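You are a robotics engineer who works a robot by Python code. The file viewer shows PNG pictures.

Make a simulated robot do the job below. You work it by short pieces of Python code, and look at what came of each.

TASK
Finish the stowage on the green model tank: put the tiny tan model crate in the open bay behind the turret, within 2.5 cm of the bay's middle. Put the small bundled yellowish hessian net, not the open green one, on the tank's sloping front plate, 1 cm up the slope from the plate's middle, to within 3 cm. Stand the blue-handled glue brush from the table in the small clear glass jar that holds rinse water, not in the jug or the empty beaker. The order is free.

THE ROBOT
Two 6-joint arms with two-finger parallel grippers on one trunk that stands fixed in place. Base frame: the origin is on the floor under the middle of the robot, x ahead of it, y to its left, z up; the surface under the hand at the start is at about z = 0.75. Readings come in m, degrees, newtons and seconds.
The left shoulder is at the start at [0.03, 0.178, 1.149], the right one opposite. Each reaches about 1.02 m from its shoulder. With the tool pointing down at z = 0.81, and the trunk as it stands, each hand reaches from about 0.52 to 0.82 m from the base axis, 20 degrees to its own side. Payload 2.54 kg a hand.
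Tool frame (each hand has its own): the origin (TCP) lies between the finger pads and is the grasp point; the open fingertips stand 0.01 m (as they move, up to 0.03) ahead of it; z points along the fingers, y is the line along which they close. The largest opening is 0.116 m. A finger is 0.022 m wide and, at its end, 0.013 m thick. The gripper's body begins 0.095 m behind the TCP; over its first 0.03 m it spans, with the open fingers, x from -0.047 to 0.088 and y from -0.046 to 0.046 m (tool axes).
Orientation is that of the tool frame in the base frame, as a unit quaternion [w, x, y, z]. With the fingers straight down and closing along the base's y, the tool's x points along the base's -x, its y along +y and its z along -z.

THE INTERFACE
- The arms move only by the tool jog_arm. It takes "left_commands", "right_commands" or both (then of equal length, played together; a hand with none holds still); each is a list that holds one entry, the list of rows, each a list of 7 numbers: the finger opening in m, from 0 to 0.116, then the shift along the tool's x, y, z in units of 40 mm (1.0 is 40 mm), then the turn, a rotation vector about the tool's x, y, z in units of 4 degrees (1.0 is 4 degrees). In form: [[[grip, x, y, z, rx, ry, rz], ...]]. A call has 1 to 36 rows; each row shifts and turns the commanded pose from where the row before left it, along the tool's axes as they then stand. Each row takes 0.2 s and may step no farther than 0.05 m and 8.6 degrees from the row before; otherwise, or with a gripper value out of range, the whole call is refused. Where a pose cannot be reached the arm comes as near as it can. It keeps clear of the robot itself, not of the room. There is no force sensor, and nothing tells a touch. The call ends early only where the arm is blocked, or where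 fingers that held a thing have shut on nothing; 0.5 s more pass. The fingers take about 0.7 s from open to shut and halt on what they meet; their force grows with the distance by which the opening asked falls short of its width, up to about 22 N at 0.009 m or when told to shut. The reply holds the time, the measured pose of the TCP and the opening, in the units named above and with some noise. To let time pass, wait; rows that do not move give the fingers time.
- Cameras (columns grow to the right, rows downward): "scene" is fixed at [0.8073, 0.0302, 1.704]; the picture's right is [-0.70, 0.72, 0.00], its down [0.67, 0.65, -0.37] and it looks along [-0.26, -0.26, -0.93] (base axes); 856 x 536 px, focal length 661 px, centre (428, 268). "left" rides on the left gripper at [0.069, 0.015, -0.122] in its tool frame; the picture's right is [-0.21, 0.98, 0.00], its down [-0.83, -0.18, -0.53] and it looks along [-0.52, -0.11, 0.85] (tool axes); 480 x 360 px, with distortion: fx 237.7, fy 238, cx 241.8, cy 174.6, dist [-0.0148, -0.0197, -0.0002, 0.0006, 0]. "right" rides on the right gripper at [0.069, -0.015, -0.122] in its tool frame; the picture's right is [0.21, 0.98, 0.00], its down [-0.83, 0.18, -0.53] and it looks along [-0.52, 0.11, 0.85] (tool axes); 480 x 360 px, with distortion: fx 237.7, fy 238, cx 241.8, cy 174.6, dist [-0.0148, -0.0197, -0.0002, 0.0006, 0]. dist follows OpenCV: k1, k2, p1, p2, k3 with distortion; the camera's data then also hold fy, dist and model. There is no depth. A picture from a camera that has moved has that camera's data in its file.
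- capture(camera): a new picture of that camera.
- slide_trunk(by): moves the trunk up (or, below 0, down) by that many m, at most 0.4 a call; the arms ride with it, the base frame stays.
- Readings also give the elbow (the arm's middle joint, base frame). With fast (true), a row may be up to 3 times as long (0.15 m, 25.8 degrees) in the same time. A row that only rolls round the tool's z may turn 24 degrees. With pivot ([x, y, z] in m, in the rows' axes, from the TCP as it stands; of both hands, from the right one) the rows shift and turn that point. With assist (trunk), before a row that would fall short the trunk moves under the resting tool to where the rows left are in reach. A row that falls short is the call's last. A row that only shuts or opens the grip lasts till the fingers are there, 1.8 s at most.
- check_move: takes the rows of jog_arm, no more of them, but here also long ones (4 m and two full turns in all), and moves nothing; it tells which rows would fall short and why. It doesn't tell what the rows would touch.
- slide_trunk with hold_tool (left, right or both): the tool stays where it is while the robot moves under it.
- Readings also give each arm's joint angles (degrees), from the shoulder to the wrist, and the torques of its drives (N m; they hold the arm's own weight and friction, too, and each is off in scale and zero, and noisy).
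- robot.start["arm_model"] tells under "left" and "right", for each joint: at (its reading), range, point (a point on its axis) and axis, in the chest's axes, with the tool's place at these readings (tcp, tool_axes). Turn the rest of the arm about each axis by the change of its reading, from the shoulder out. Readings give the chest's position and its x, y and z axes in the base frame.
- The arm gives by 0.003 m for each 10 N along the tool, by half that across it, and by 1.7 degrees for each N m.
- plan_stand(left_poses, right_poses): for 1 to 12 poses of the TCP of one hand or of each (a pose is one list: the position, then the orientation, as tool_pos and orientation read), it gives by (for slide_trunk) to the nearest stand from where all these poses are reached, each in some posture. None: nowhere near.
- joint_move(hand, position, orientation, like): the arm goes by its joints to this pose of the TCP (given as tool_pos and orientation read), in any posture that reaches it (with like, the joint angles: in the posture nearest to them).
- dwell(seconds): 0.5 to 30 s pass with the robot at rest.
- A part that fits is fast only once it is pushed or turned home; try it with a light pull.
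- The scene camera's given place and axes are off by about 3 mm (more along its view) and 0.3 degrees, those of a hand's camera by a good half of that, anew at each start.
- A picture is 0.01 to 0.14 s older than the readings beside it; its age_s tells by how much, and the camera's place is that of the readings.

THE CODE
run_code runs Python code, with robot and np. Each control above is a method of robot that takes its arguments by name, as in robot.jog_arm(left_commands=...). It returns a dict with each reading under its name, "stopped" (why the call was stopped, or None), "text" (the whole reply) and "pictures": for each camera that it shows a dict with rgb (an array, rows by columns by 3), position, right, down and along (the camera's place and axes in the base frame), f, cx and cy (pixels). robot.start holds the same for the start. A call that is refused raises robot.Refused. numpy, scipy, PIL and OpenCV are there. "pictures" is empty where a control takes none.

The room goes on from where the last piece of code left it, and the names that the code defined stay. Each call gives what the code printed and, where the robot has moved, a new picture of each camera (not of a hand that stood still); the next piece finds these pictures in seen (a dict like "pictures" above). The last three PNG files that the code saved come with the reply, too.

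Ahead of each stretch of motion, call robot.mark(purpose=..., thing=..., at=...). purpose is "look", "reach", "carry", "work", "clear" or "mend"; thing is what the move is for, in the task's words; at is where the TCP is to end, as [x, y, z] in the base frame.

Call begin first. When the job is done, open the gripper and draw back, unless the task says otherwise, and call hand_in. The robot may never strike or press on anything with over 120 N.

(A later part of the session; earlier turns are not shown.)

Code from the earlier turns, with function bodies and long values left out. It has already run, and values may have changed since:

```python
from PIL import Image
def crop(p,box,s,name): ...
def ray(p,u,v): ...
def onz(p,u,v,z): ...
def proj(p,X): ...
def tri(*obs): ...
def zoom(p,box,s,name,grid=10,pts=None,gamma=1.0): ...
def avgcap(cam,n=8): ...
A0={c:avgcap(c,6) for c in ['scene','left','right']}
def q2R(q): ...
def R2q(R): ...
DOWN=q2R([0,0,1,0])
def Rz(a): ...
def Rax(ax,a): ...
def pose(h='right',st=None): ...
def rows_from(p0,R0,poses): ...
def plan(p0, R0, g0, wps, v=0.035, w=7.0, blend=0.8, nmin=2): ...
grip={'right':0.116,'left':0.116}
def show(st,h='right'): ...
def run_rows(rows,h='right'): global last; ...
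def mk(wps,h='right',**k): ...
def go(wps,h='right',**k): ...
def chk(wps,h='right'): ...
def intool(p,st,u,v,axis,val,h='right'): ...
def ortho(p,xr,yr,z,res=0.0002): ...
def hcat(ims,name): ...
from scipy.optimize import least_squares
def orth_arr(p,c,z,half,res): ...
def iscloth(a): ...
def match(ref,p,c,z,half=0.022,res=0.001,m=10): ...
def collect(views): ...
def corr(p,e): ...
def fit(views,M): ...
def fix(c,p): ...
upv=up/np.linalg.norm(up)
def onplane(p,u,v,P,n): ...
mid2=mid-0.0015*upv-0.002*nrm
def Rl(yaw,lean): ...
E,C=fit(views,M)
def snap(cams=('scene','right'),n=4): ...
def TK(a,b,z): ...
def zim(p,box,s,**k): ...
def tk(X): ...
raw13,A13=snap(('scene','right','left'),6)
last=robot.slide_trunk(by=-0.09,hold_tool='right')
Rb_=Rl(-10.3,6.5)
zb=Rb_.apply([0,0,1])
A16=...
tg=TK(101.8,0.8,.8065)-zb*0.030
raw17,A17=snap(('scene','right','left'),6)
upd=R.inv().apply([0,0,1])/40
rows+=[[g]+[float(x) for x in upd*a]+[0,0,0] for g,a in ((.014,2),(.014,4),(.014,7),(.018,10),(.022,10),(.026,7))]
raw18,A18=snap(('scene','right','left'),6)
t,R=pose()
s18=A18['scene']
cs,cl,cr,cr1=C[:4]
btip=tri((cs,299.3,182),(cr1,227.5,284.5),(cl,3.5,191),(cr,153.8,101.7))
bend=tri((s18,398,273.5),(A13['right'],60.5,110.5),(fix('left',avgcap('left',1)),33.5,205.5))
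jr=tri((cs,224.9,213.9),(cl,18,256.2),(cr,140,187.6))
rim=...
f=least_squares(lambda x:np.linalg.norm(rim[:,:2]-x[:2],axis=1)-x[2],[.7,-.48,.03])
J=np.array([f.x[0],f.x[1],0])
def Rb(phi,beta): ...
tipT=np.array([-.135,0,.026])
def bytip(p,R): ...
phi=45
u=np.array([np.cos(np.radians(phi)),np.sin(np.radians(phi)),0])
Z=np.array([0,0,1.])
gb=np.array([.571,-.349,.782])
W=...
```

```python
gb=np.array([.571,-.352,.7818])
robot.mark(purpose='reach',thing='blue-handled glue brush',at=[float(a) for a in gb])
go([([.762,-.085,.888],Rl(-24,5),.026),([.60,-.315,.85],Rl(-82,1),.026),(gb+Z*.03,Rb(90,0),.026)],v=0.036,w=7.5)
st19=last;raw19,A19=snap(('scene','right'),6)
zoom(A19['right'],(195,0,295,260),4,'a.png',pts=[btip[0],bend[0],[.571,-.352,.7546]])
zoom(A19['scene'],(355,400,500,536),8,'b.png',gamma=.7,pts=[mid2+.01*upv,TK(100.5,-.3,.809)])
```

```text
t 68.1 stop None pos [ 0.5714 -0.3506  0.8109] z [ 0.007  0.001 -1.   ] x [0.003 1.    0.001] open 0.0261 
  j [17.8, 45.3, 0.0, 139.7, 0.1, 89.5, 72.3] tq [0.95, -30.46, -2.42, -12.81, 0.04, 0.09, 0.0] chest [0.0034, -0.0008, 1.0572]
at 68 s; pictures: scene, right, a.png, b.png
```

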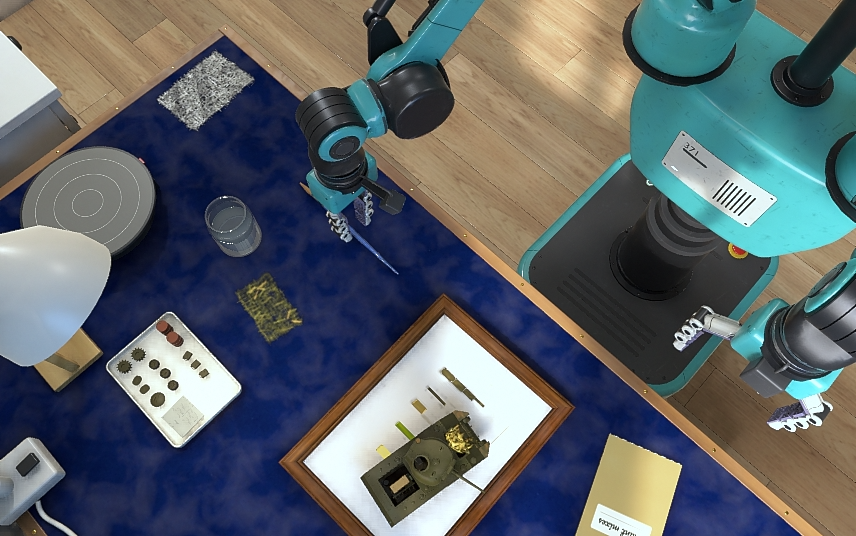

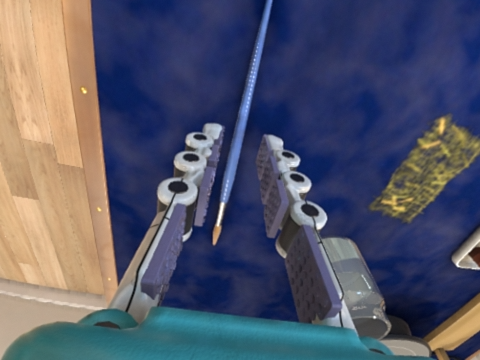

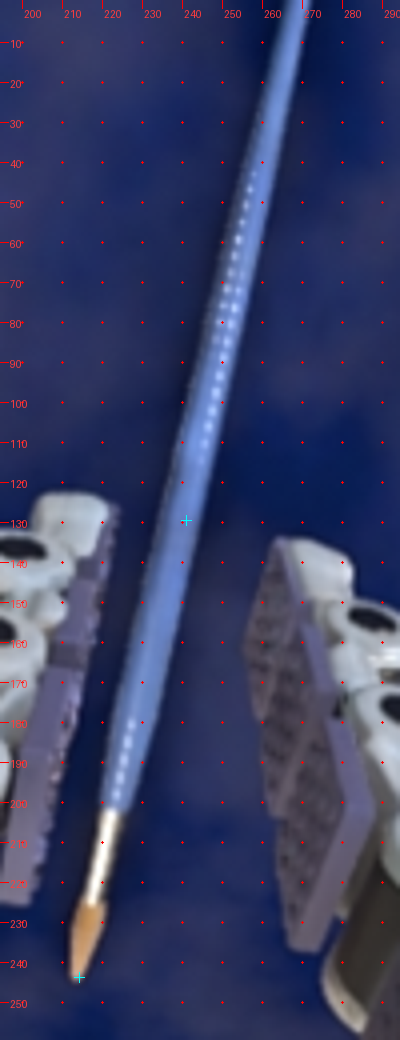

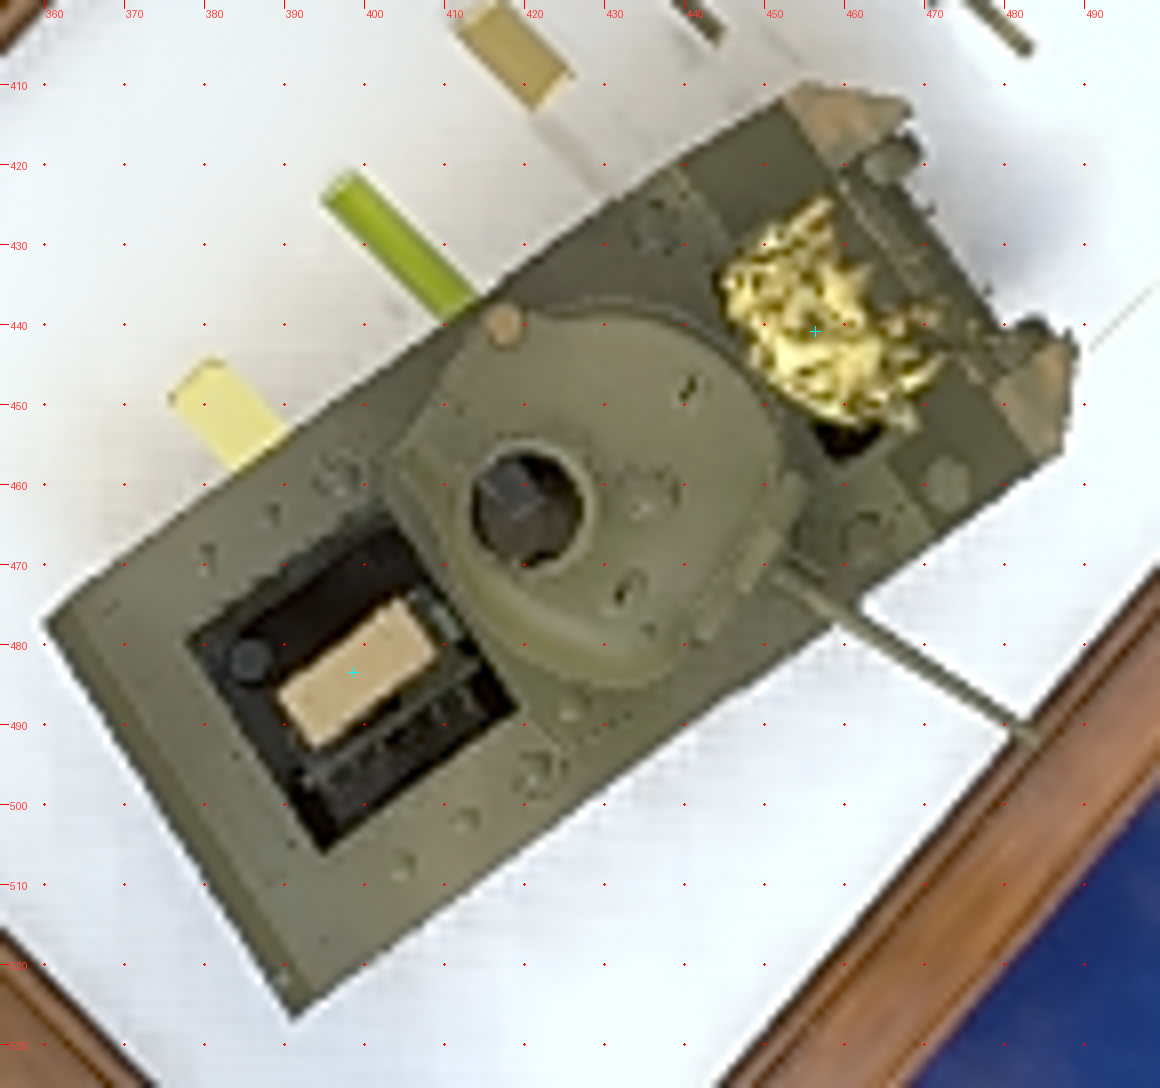

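```python
robot.mark(purpose='reach',thing='blue-handled glue brush',at=[float(a) for a in gb])
run_rows(mk([(gb,Rb(90,0),.021)],v=0.012)+[[0.0,0,0,0,0,0,0]])
st20=last;raw20,A20=snap(('scene','right'),4)
zoom(A20['right'],(185,80,295,290),5,'a.png',pts=[btip[0],[.571,-.352,.7546]])
```

```text
t 70.1 stop None pos [ 0.5696 -0.3519  0.7846] z [-0.006 -0.003 -1.   ] x [ 0.003  1.    -0.003] open 0.0 
  j [17.8, 49.0, 0.0, 142.5, -0.2, 90.1, 72.4] tq [1.41, -29.52, -2.42, -11.8, 0.08, 0.11, -0.02] chest [0.0033, -0.0007, 1.0573]
at 70 s; pictures: scene, right, a.png
```

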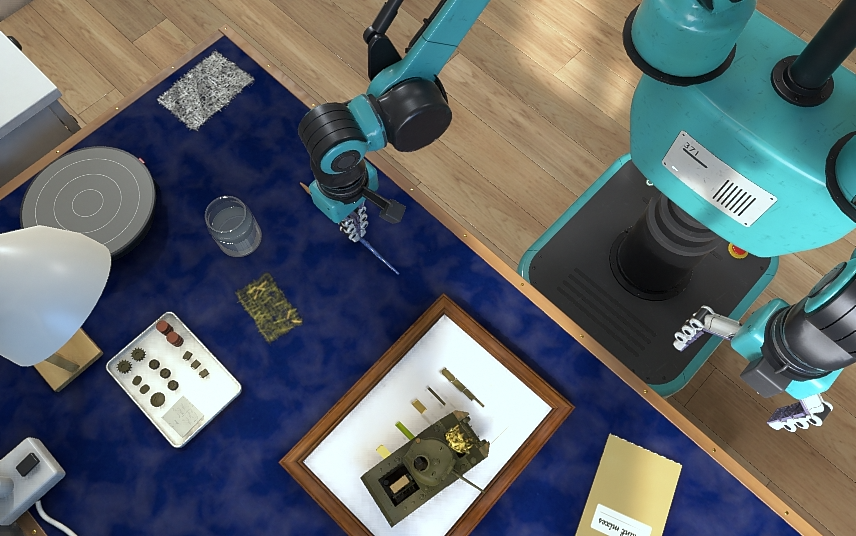

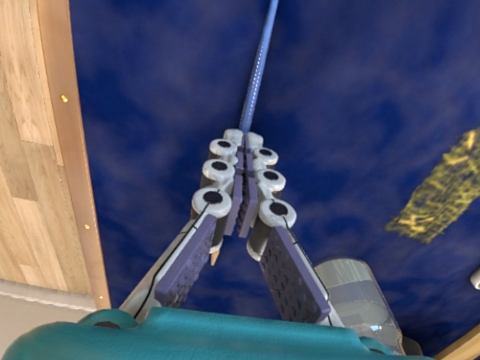

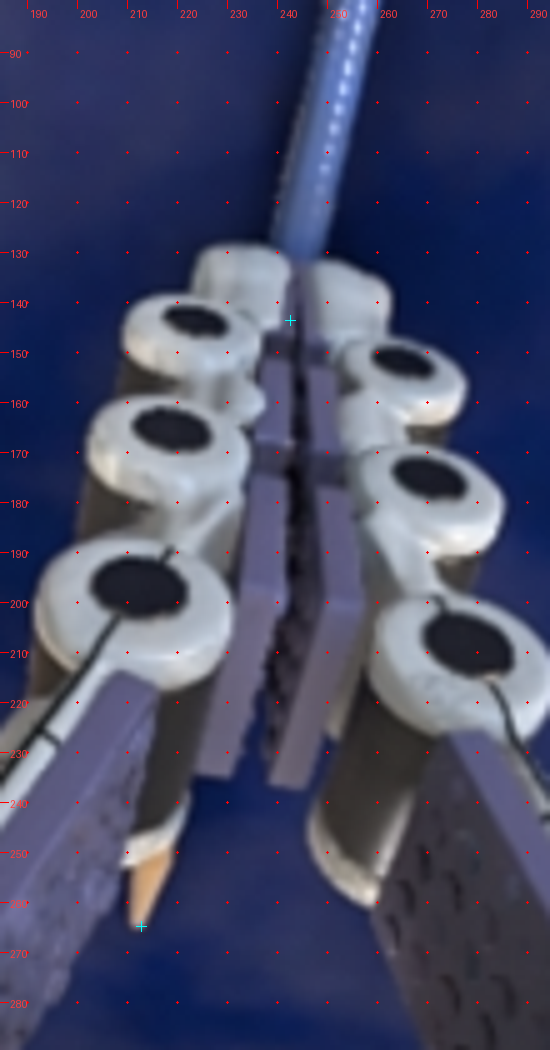

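```python
print(intool(A20['right'],st20,244.5,131,0,.011))
robot.mark(purpose='mend',thing='blue-handled glue brush',at=[.571,-.352,.778])
run_rows([[0.018,0,0,0,0,0,0],[0.018,0,0,.045,0,0,0],[0.018,0,0,.04,0,0,0]])
st21=last;raw21,A21=snap(('scene','right'),4)
print(A21['right']['position'],A20['right']['position'])
zoom(A21['right'],(200,100,290,190),10,'a.png',pts=[[.571,-.352,.7546]])
```

```text
[0.011  0.0003 0.0254]
t 71.4 stop None pos [ 0.5702 -0.3535  0.7793] z [-0.006 -0.003 -1.   ] x [ 0.003  1.    -0.003] open 0.0176 
  j [17.8, 49.6, 0.0, 143.0, -0.3, 90.2, 72.3] tq [1.84, -30.29, -2.36, -12.21, 0.16, 0.01, -0.04] chest [0.0037, -0.0009, 1.0572]
[ 0.55775418 -0.28445318  0.89840951] [ 0.55615711 -0.28375085  0.90391048]
at 72 s; pictures: scene, right, a.png
```

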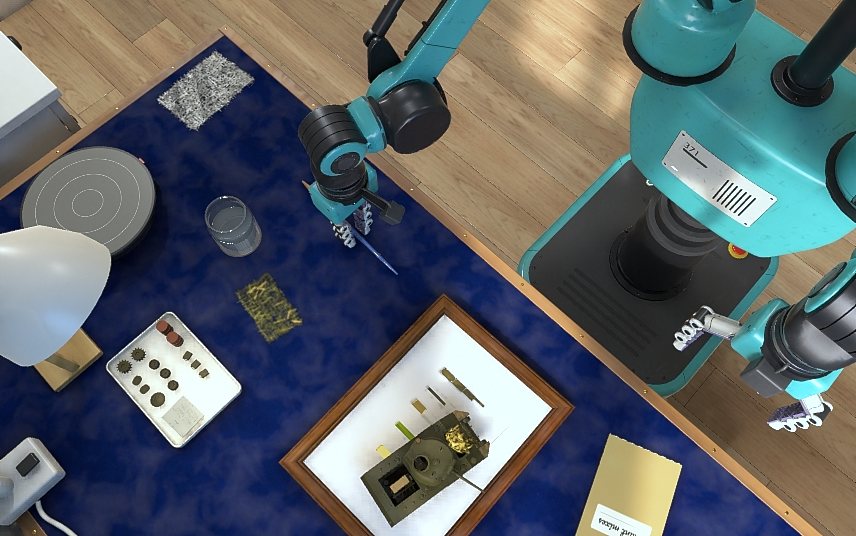

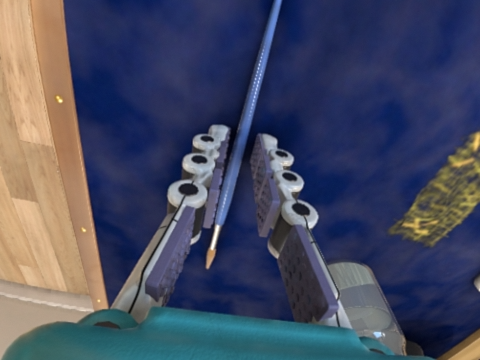

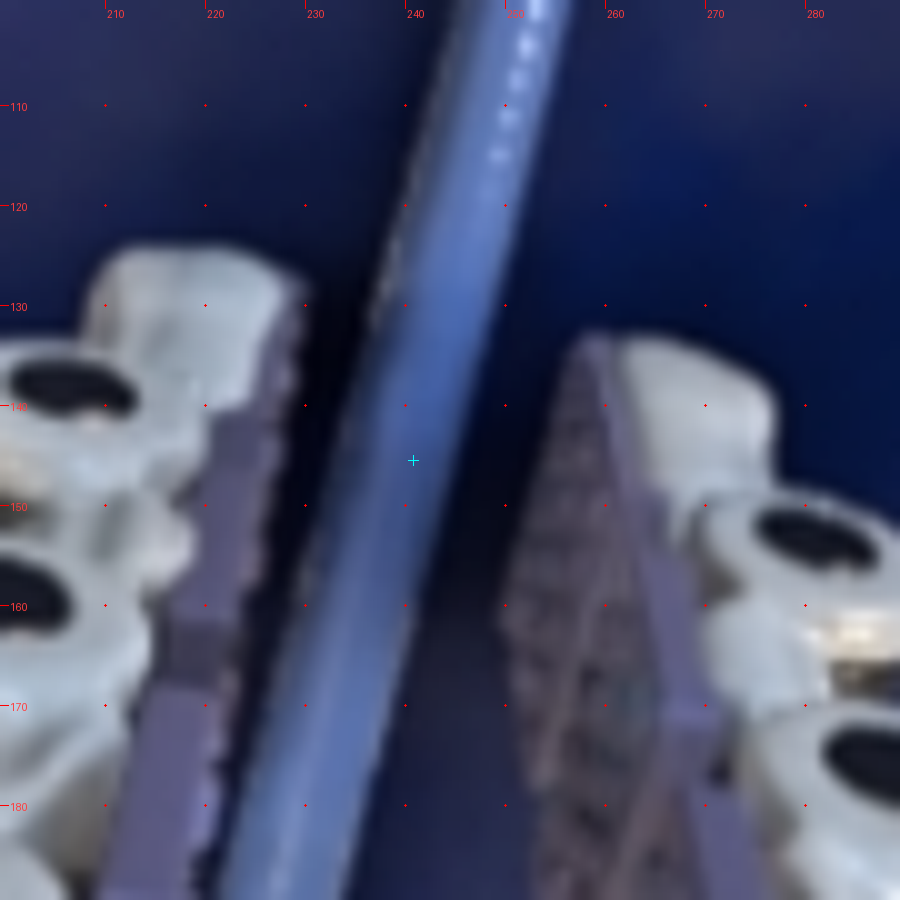

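```python
run_rows([[0.018,0,0,.035,0,0,0],[0.018,0,0,.025,0,0,0],[0.002,0,0,0,0,0,0]])
st22=last;raw22,A22=snap(('scene','right'),4)
print(A22['right']['position'])
zoom(A22['right'],(200,100,290,190),10,'a.png',pts=[[.571,-.352,.7546]])
```

```text
t 72.6 stop None pos [ 0.5711 -0.3522  0.778 ] z [-0.006 -0.003 -1.   ] x [ 0.004  1.    -0.003] open 0.0076 
  j [17.8, 49.9, 0.0, 143.1, -0.3, 90.2, 72.5] tq [1.06, -29.12, -2.28, -11.85, 0.25, 0.05, -0.08] chest [0.0031, -0.0007, 1.0573]
[ 0.5577464  -0.28296154  0.89770724]
at 73 s; pictures: scene, right, a.png
```

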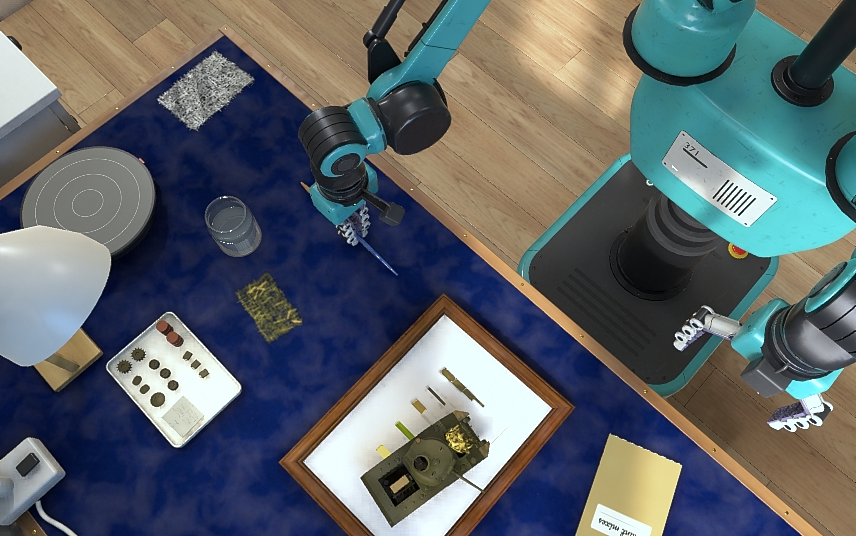

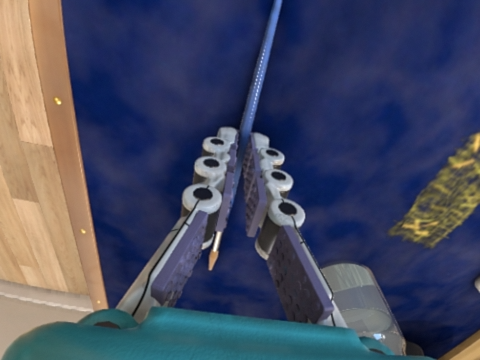

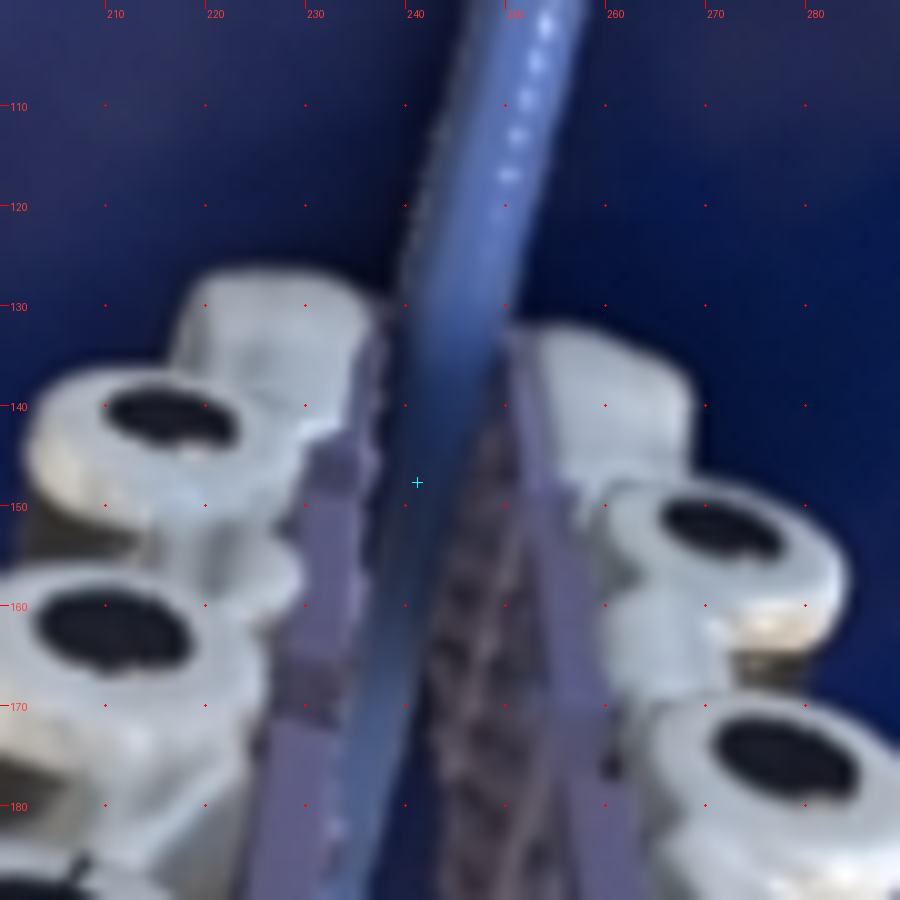

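```python
t,R=pose();tipT=R.inv().apply(np.array([.570,-.4835,.7565])-t);print(tipT)
robot.mark(purpose='carry',thing='blue-handled glue brush',at=[.722,-.458,.885])
go([([.572,-.353,.80],Rb(90,1),.002),([.578,-.358,.835],Rb(87,8),.002)],v=0.022)
st23=last;raw23,A23=snap(('scene','right'),4)
t,R=pose()
zoom(A23['right'],(185,80,295,290),5,'a.png',pts=[t+R.apply(tipT)])
```

```text
[-0.13124192 -0.00042076  0.02187538]
t 74.2 stop None pos [ 0.5776 -0.3582  0.8349] z [ 0.005  0.134 -0.991] x [0.046 0.99  0.134] open 0.0076 
  j [21.4, 44.9, 0.0, 134.4, 7.3, 92.3, 71.4] tq [1.6, -30.04, -2.3, -14.05, 0.26, 0.24, -0.07] chest [0.0034, -0.0009, 1.0572]
at 74 s; pictures: scene, right, a.png
```

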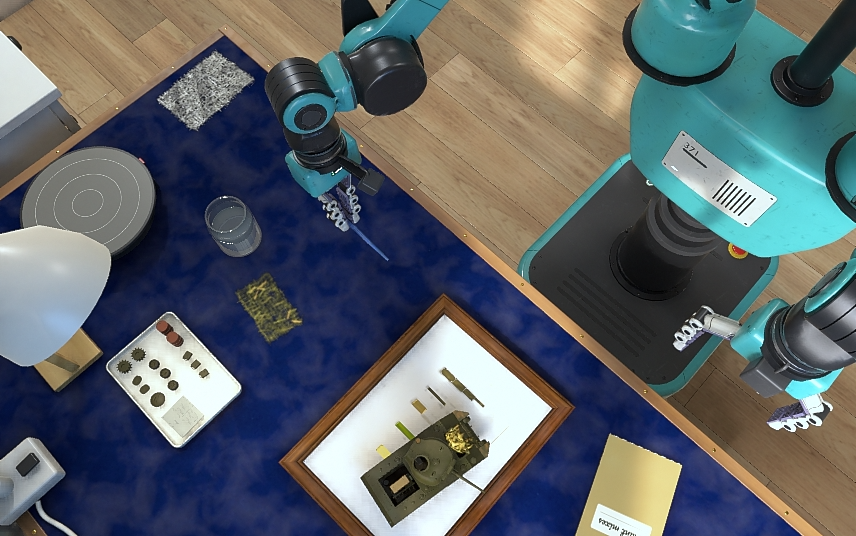

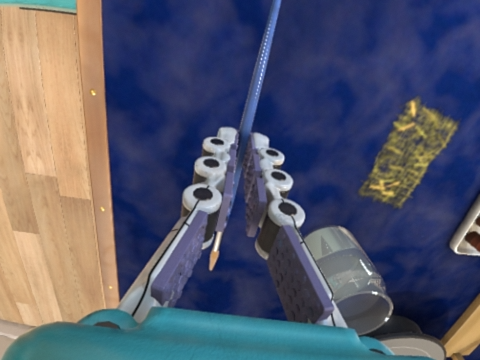

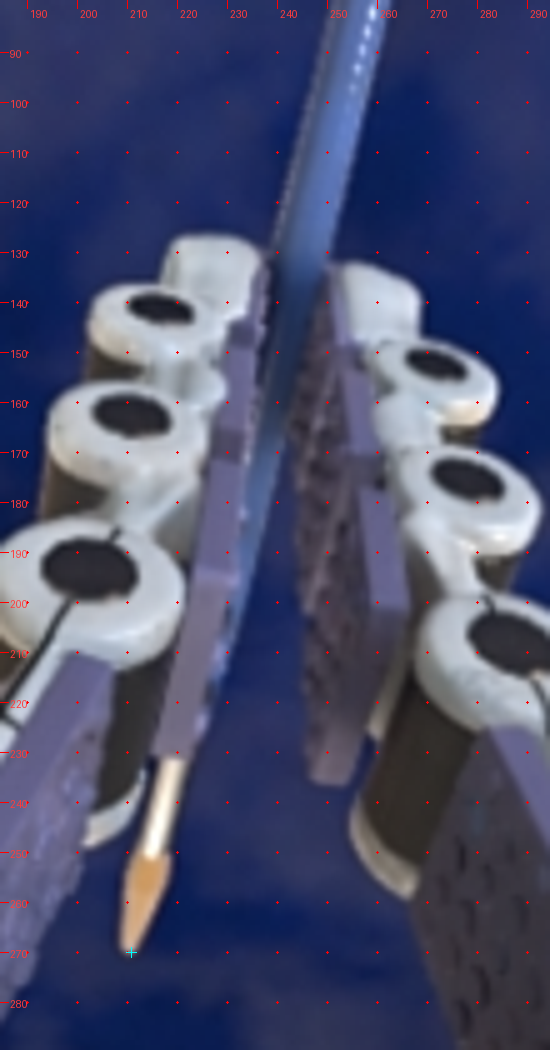

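```python
R1=Rb(58,55);R2=Rb(phi,72)
wp=[(bytip([.635,-.485,.865],R1),R1,.002),(bytip(J+u*.003+Z*.852,R2),R2,.002)]
p0,R0=pose();pl=plan(p0,R0,.002,wp,v=.03,w=6.5)
for p,Rr,g in pl:
    tp=p+Rr.apply(tipT);print(p.round(3),tp.round(3),np.linalg.norm(tp[:2]-J[:2]).round(3))
rows=rows_from(p0,R0,pl)
t=robot.check_move(right_commands=[rows])['text'];print(t)
if t.startswith('every'):
    robot.mark(purpose='carry',thing='blue-handled glue brush',at=[.722,-.458,.885])
    run_rows(rows)
    st24=last;raw24,A24=snap(('scene','right'),4)
    t,R=pose();ring=[J+np.array([np.cos(a)*.0293,np.sin(a)*.0293,.834]) for a in np.arange(0,6.28,.785)]
    zoom(A24['right'],(150,200,280,330),7,'a.png',pts=[t+R.apply(tipT)]+ring)
    zoom(A24['scene'],(130,110,290,270),6,'b.png',pts=[t+R.apply(tipT)]+ring)
```

```text
[ 0.582 -0.362  0.842] [ 0.573 -0.487  0.798] 0.127
[ 0.59  -0.369  0.855] [ 0.577 -0.49   0.802] 0.124
[ 0.6   -0.378  0.872] [ 0.582 -0.493  0.808] 0.119
[ 0.61  -0.387  0.89 ] [ 0.588 -0.494  0.815] 0.113
[ 0.62  -0.396  0.907] [ 0.594 -0.495  0.822] 0.107
[ 0.63  -0.405  0.924] [ 0.602 -0.494  0.829] 0.1
[ 0.64  -0.413  0.941] [ 0.61  -0.493  0.838] 0.091
[ 0.65  -0.422  0.958] [ 0.619 -0.49   0.847] 0.082
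[ 0.66  -0.431  0.973] [ 0.63  -0.487  0.856] 0.071
[ 0.673 -0.44   0.982] [ 0.644 -0.484  0.86 ] 0.057
[ 0.687 -0.448  0.984] [ 0.662 -0.482  0.858] 0.039
[ 0.702 -0.456  0.984] [ 0.682 -0.48   0.855] 0.019
[ 0.712 -0.462  0.984] [ 0.695 -0.479  0.853] 0.005
[ 0.717 -0.464  0.984] [ 0.702 -0.478  0.852] 0.003
every row is in reach
t 77.4 stop None pos [ 0.7155 -0.4674  0.9829] z [ 0.675  0.673 -0.302] x [0.214 0.213 0.953] open 0.0076 
  j [41.2, 60.8, 0.0, 121.6, 72.5, 86.2, 91.1] tq [1.07, -36.95, -2.07, -15.88, 1.42, 0.09, 0.0] chest [0.0032, -0.0008, 1.0578]
at 77 s; pictures: scene, right, a.png, b.png
```

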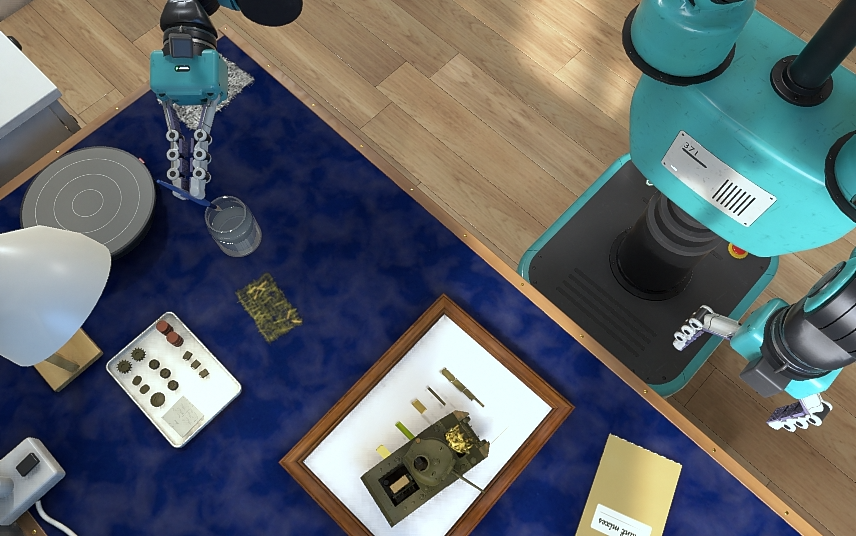

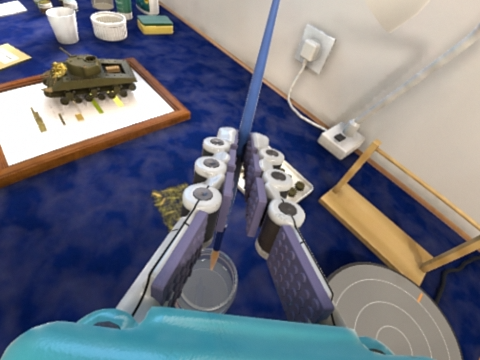

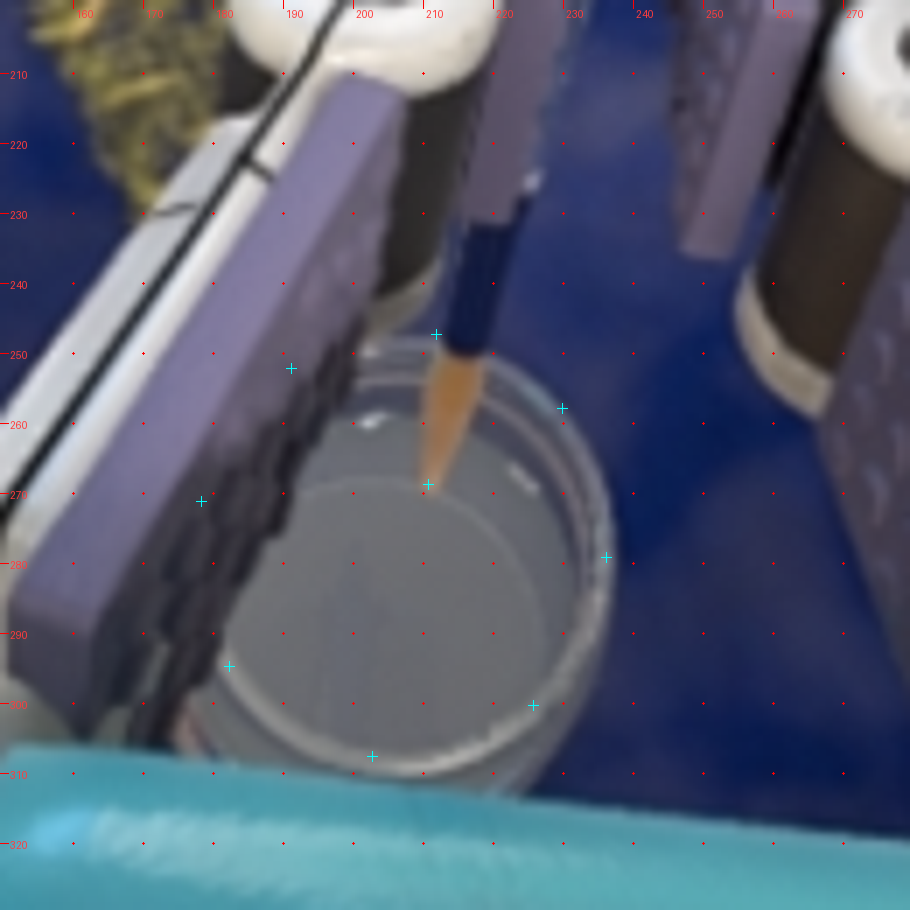

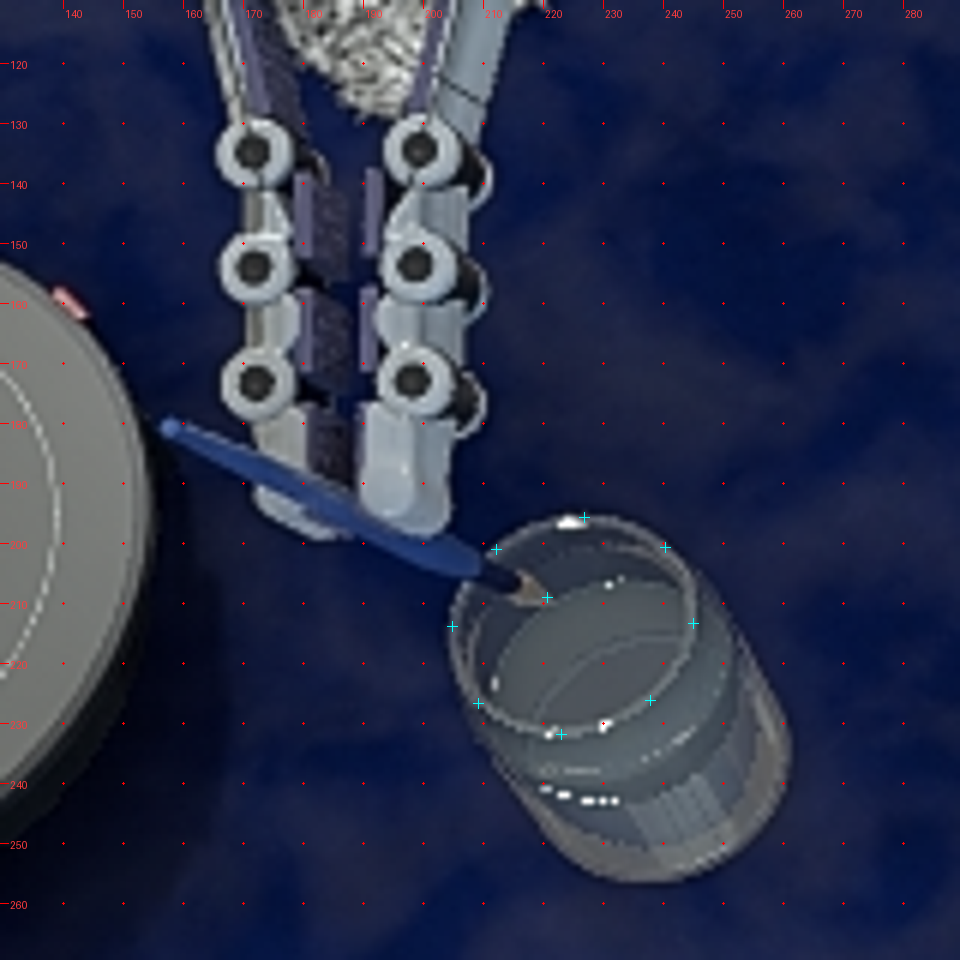

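```python
r24,s24=A24['right'],A24['scene']
ob=[(r24,uv) for uv in ((195,269.5),(205,267.7),(215,271),(223,279),(227,290))]+[(s24,uv) for uv in ((238,216),(228,218.5),(219,230),(238,251),(248,247),(255.3,235))]
f=least_squares(lambda x:[np.linalg.norm(onz(p,*uv,x[0])[:2]-J[:2]-x[2:4])-x[1] for p,uv in ob]+list(x[2:4]),[.76,.03,0,0]);print(f.x,np.round(f.fun,4))
zf=max(f.x[0],.758)
R3=Rb(phi,66);R4=Rb(phi,58)
wp=[(bytip(J-u*.013+Z*.80,R3),R3,.002),(bytip(J-u*.0245+Z*(zf+.003),R4),R4,.002)]
p0,R0=pose();pl=plan(p0,R0,.002,wp,v=.016,w=3)
for p,Rr,g in pl:
    tp=p+Rr.apply(tipT);gp=p+Rr.apply([0,0,.0235]);q=tp+(gp-tp)*(.834-tp[2])/(gp[2]-tp[2]);print(tp[2].round(4),((tp-J)@u).round(4),((q-J)@u).round(4))
robot.mark(purpose='carry',thing='blue-handled glue brush',at=[float(a) for a in wp[-1][0]])
run_rows(rows_from(p0,R0,pl))
st25=last;raw25,A25=snap(('scene','right'),4)
t,R=pose();tp=t+R.apply(tipT);gp=t+R.apply([0,0,.0235]);q=tp+(gp-tp)*(.834-tp[2])/(gp[2]-tp[2]);print(tp-J,q-J)
zoom(A25['right'],(170,160,300,300),7,'a.png',pts=[tp]+ring)
zoom(A25['scene'],(165,160,285,270),8,'b.png',pts=[tp]+ring)
```

```text
[ 7.64979234e-01  2.98283344e-02  3.11666330e-04 -7.25938888e-04] [-0.0003  0.     -0.0002 -0.0002  0.0003  0.0001  0.0008 -0.0005  0.0005
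  0.0005 -0.001   0.0003 -0.0007]
0.846 -0.0003 -0.0044
0.8358 -0.0031 -0.0038
0.823 -0.0066 -0.0023
0.8106 -0.0102 0.0
0.7988 -0.0137 0.003
0.788 -0.0174 0.0068
0.7778 -0.021 0.0117
0.7712 -0.0233 0.0157
0.768 -0.0245 0.0179
t 79.6 stop None pos [ 0.7178 -0.4614  0.8907] z [ 0.6    0.597 -0.533] x [0.376 0.377 0.846] open 0.0076 
  j [38.5, 64.7, 0.0, 124.7, 57.7, 84.3, 93.3] tq [0.93, -37.41, -2.3, -15.91, 1.18, 0.0, -0.03] chest [0.0033, -0.0007, 1.0578]
[-0.01895124 -0.01734891  0.76798461] [0.01138642 0.01272633 0.834     ]
at 80 s; pictures: scene, right, a.png, b.png
```

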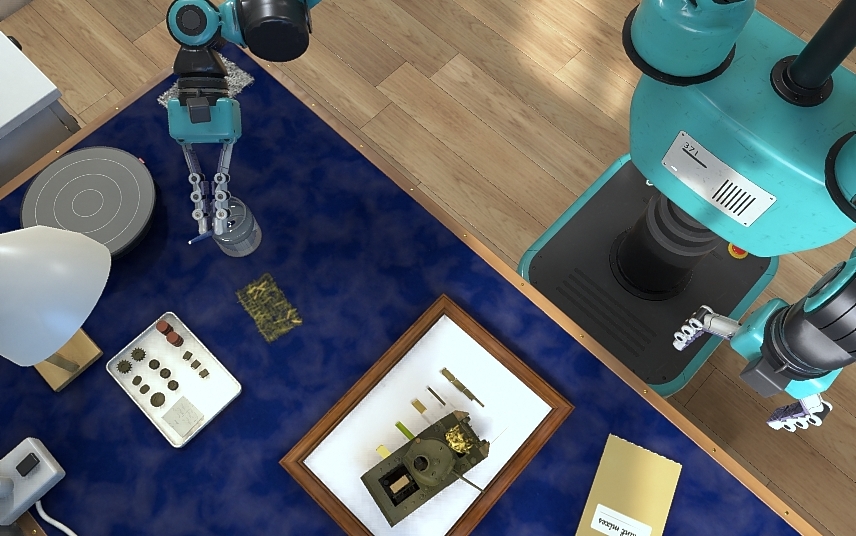

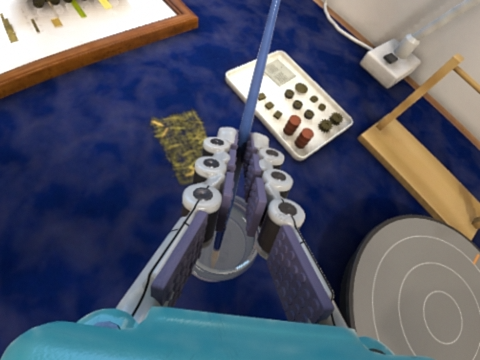

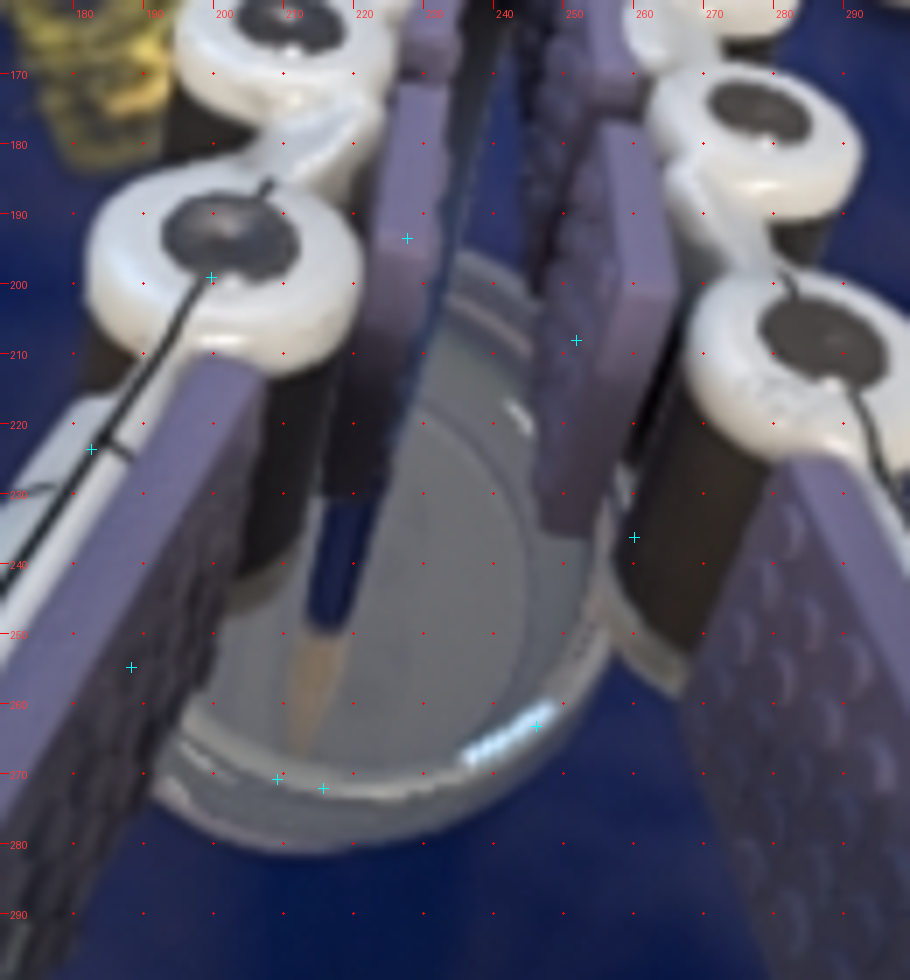

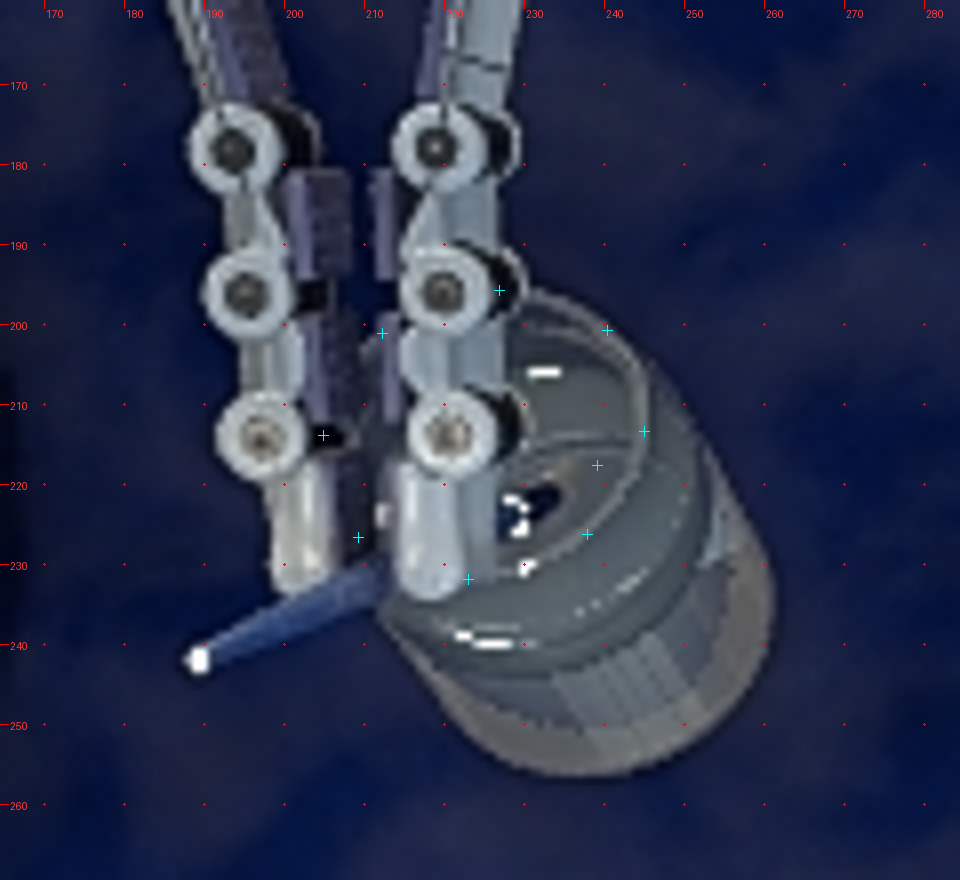

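```python
R5=Rb(phi,56.8);pe=bytip(J-u*.0248+Z*(zf+.0005),R5)
robot.mark(purpose='carry',thing='blue-handled glue brush',at=[float(a) for a in pe])
go([(pe,R5,.002)],v=.01)
t,R=pose();back=t-R.apply([0,0,1])*.09+Z*.02
robot.mark(purpose='clear',thing='blue-handled glue brush',at=[float(a) for a in back])
rows=[[.012,0,0,0,0,0,0]]*3+[[.02,0,0,0,0,0,0],[.03,0,0,0,0,0,0]]
grip['right']=.03
rows+=mk([(back,R,.07)],v=.025)
run_rows(rows)
st26=last;raw26,A26=snap(('scene','right','left'),4)
zoom(A26['right'],(150,20,330,280),4,'a.png',pts=ring)
zoom(A26['scene'],(165,160,285,280),8,'b.png',pts=ring)
zoom(A26['scene'],(355,400,500,536),8,'c.png',gamma=.7,pts=[mid2+.01*upv,TK(100.5,-.3,.809)])
```

```text
t 80.6 stop None pos [ 0.7207 -0.459   0.8879] z [ 0.592  0.592 -0.547] x [0.39  0.384 0.837] open 0.0076 
  j [38.0, 65.0, 0.0, 124.3, 56.7, 84.1, 93.8] tq [0.05, -36.85, -2.22, -15.72, 1.1, 0.04, 0.01] chest [0.0032, -0.0007, 1.0578]
t 84.5 stop None pos [ 0.6698 -0.5132  0.9561] z [ 0.59  0.59 -0.55] x [0.391 0.387 0.835] open 0.0703 
  j [44.2, 57.6, 0.0, 118.2, 56.7, 89.2, 90.4] tq [1.68, -36.59, -2.17, -16.47, 1.23, 0.19, -0.08] chest [0.0031, -0.0009, 1.0578]
at 84 s; pictures: scene, right, a.png, b.png, c.png
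```

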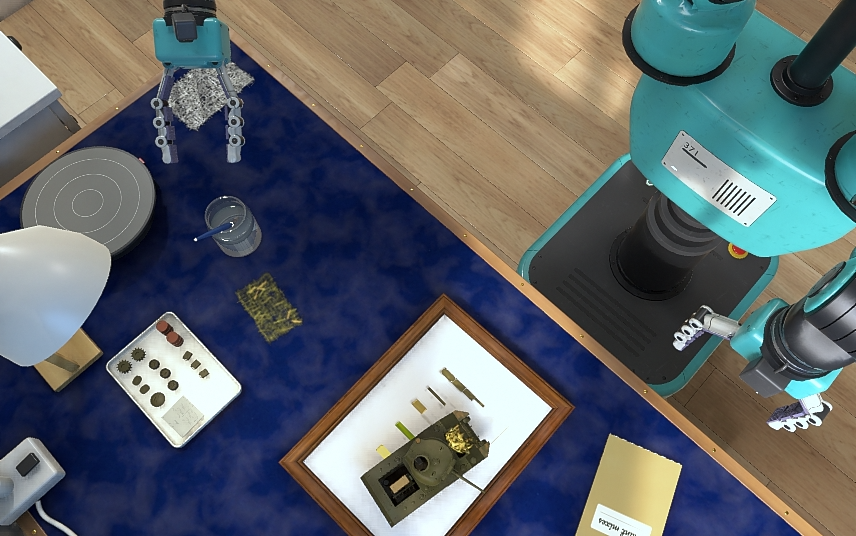

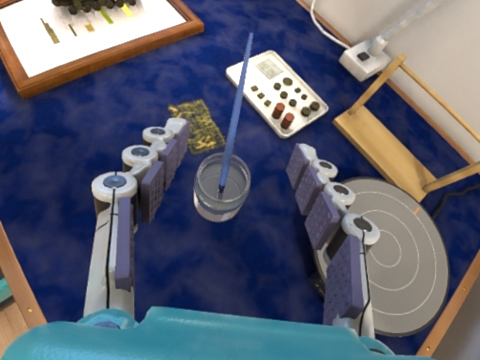

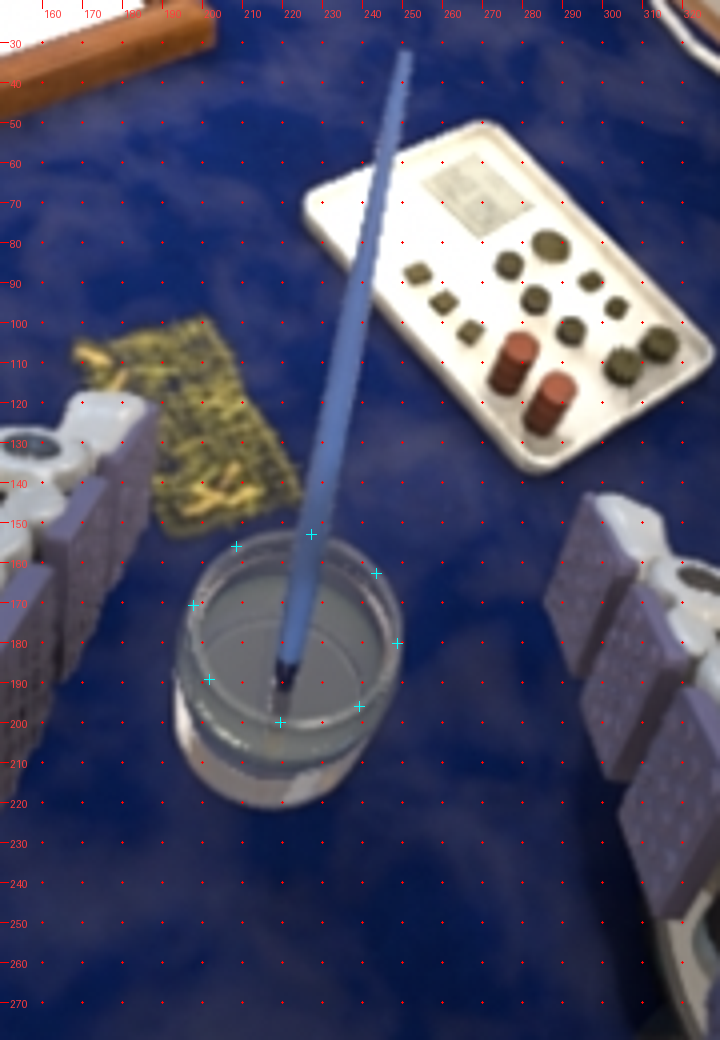

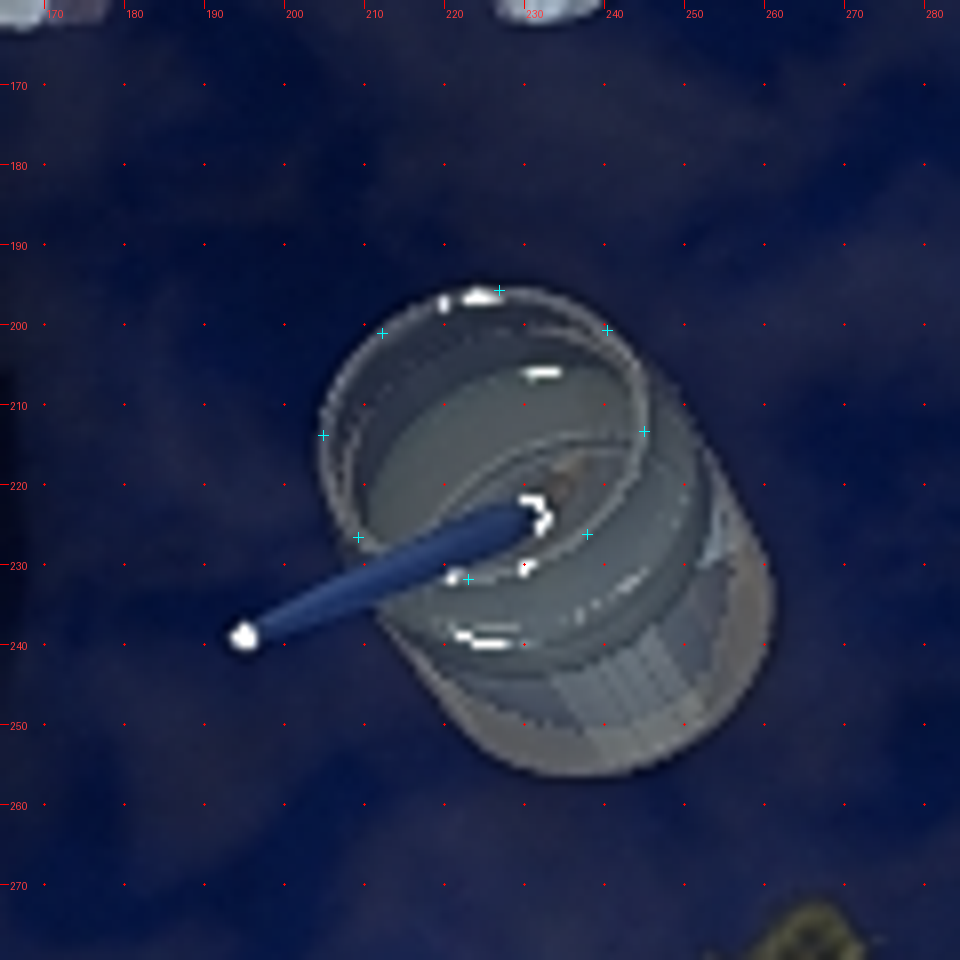

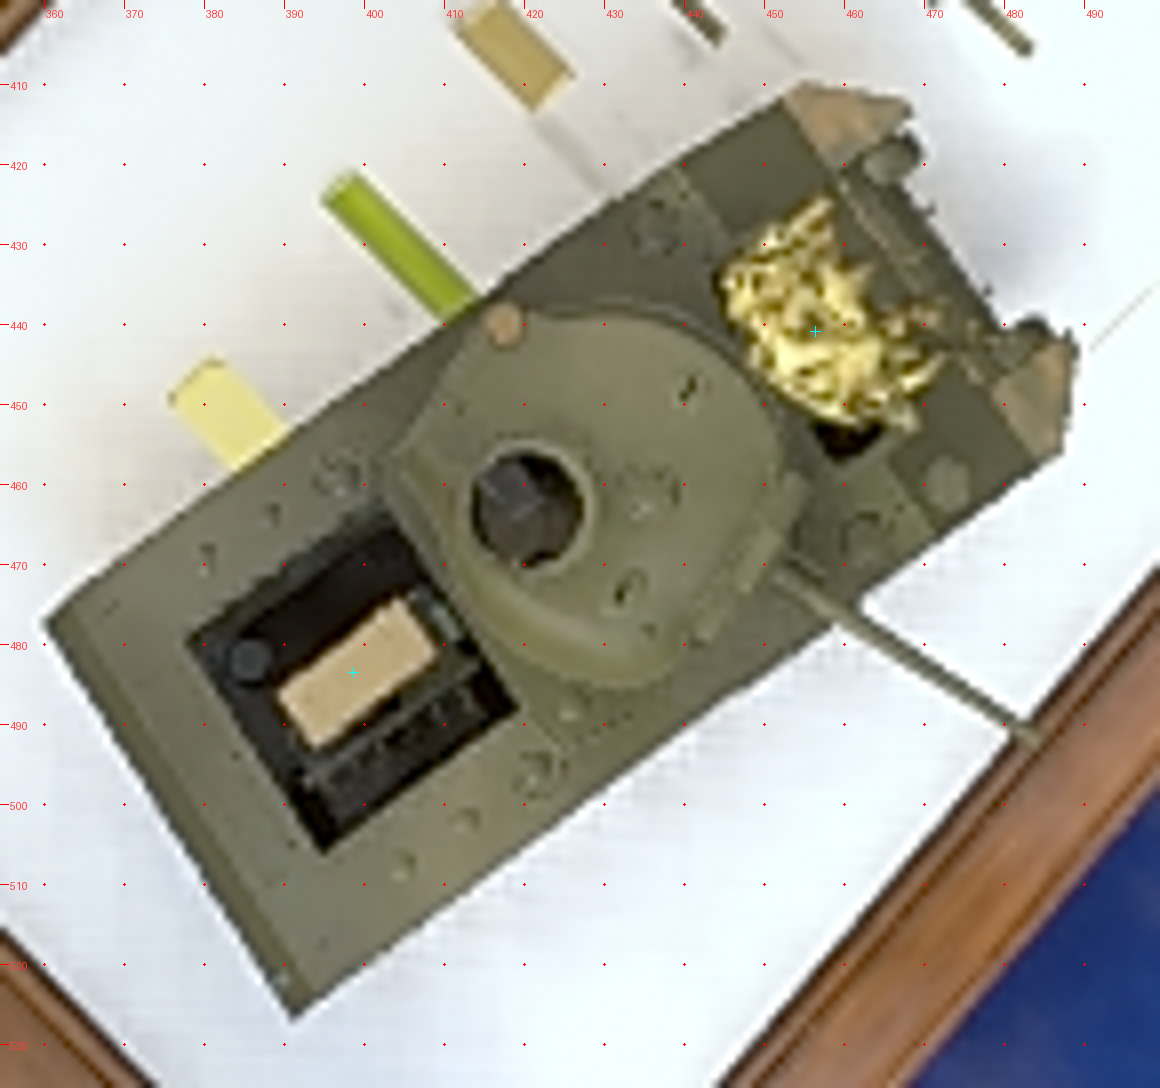

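```python
import time;time.sleep(2)
raw27,A27=snap(('scene','right','left'),4)
s27=A27['scene']
X=tri((s27,399,483.5),(A18['right'],241,120));print('crate top',X,tk(X[0]),'bay middle a=100.5 b=-0.3')
X=tri((s27,456,441.5),(A27['left'],168,262.5));print('net',X,tk(X[0]),'target',tk(mid2+.01*upv),np.linalg.norm(X[0]-mid2-.01*upv))
X=tri((s27,195,239),(A27['right'],250.7,32.5));print('brush end',X)
d=np.abs(s27['rgb'].astype(int)-A0['scene']['rgb'].astype(int)).max(2)
Image.fromarray((d*3).clip(0,255).astype(np.uint8)).save('b.png')
for nm,a,box in (('tank since 68 s',A19,(355,400,500,536)),('jar since 84 s',A26,(185,190,270,265))):
    print(nm,np.abs(s27['rgb'].astype(int)-a['scene']['rgb'])[box[1]:box[3],box[0]:box[2]].max())
zoom(A24['right'],(30,45,145,120),10,'a.png',gamma=.8,grid=0)
```

```text
crate top (array([ 0.7885, -0.0336,  0.8123]), [0.0003, 0.0003]) [1.001e+02 3.000e-01 8.123e+02] bay middle a=100.5 b=-0.3
net (array([ 0.6991, -0.0188,  0.8186]), [0.0022, 0.0022]) [  9.5  -1.1 818.6] target [  8.2   0.  809.3] 0.009456477060959258
brush end (array([ 0.7621, -0.4149,  0.9442]), [0.0, 0.0])
tank since 68 s 31
jar since 84 s 3
at 84 s; pictures: b.png, a.png
```

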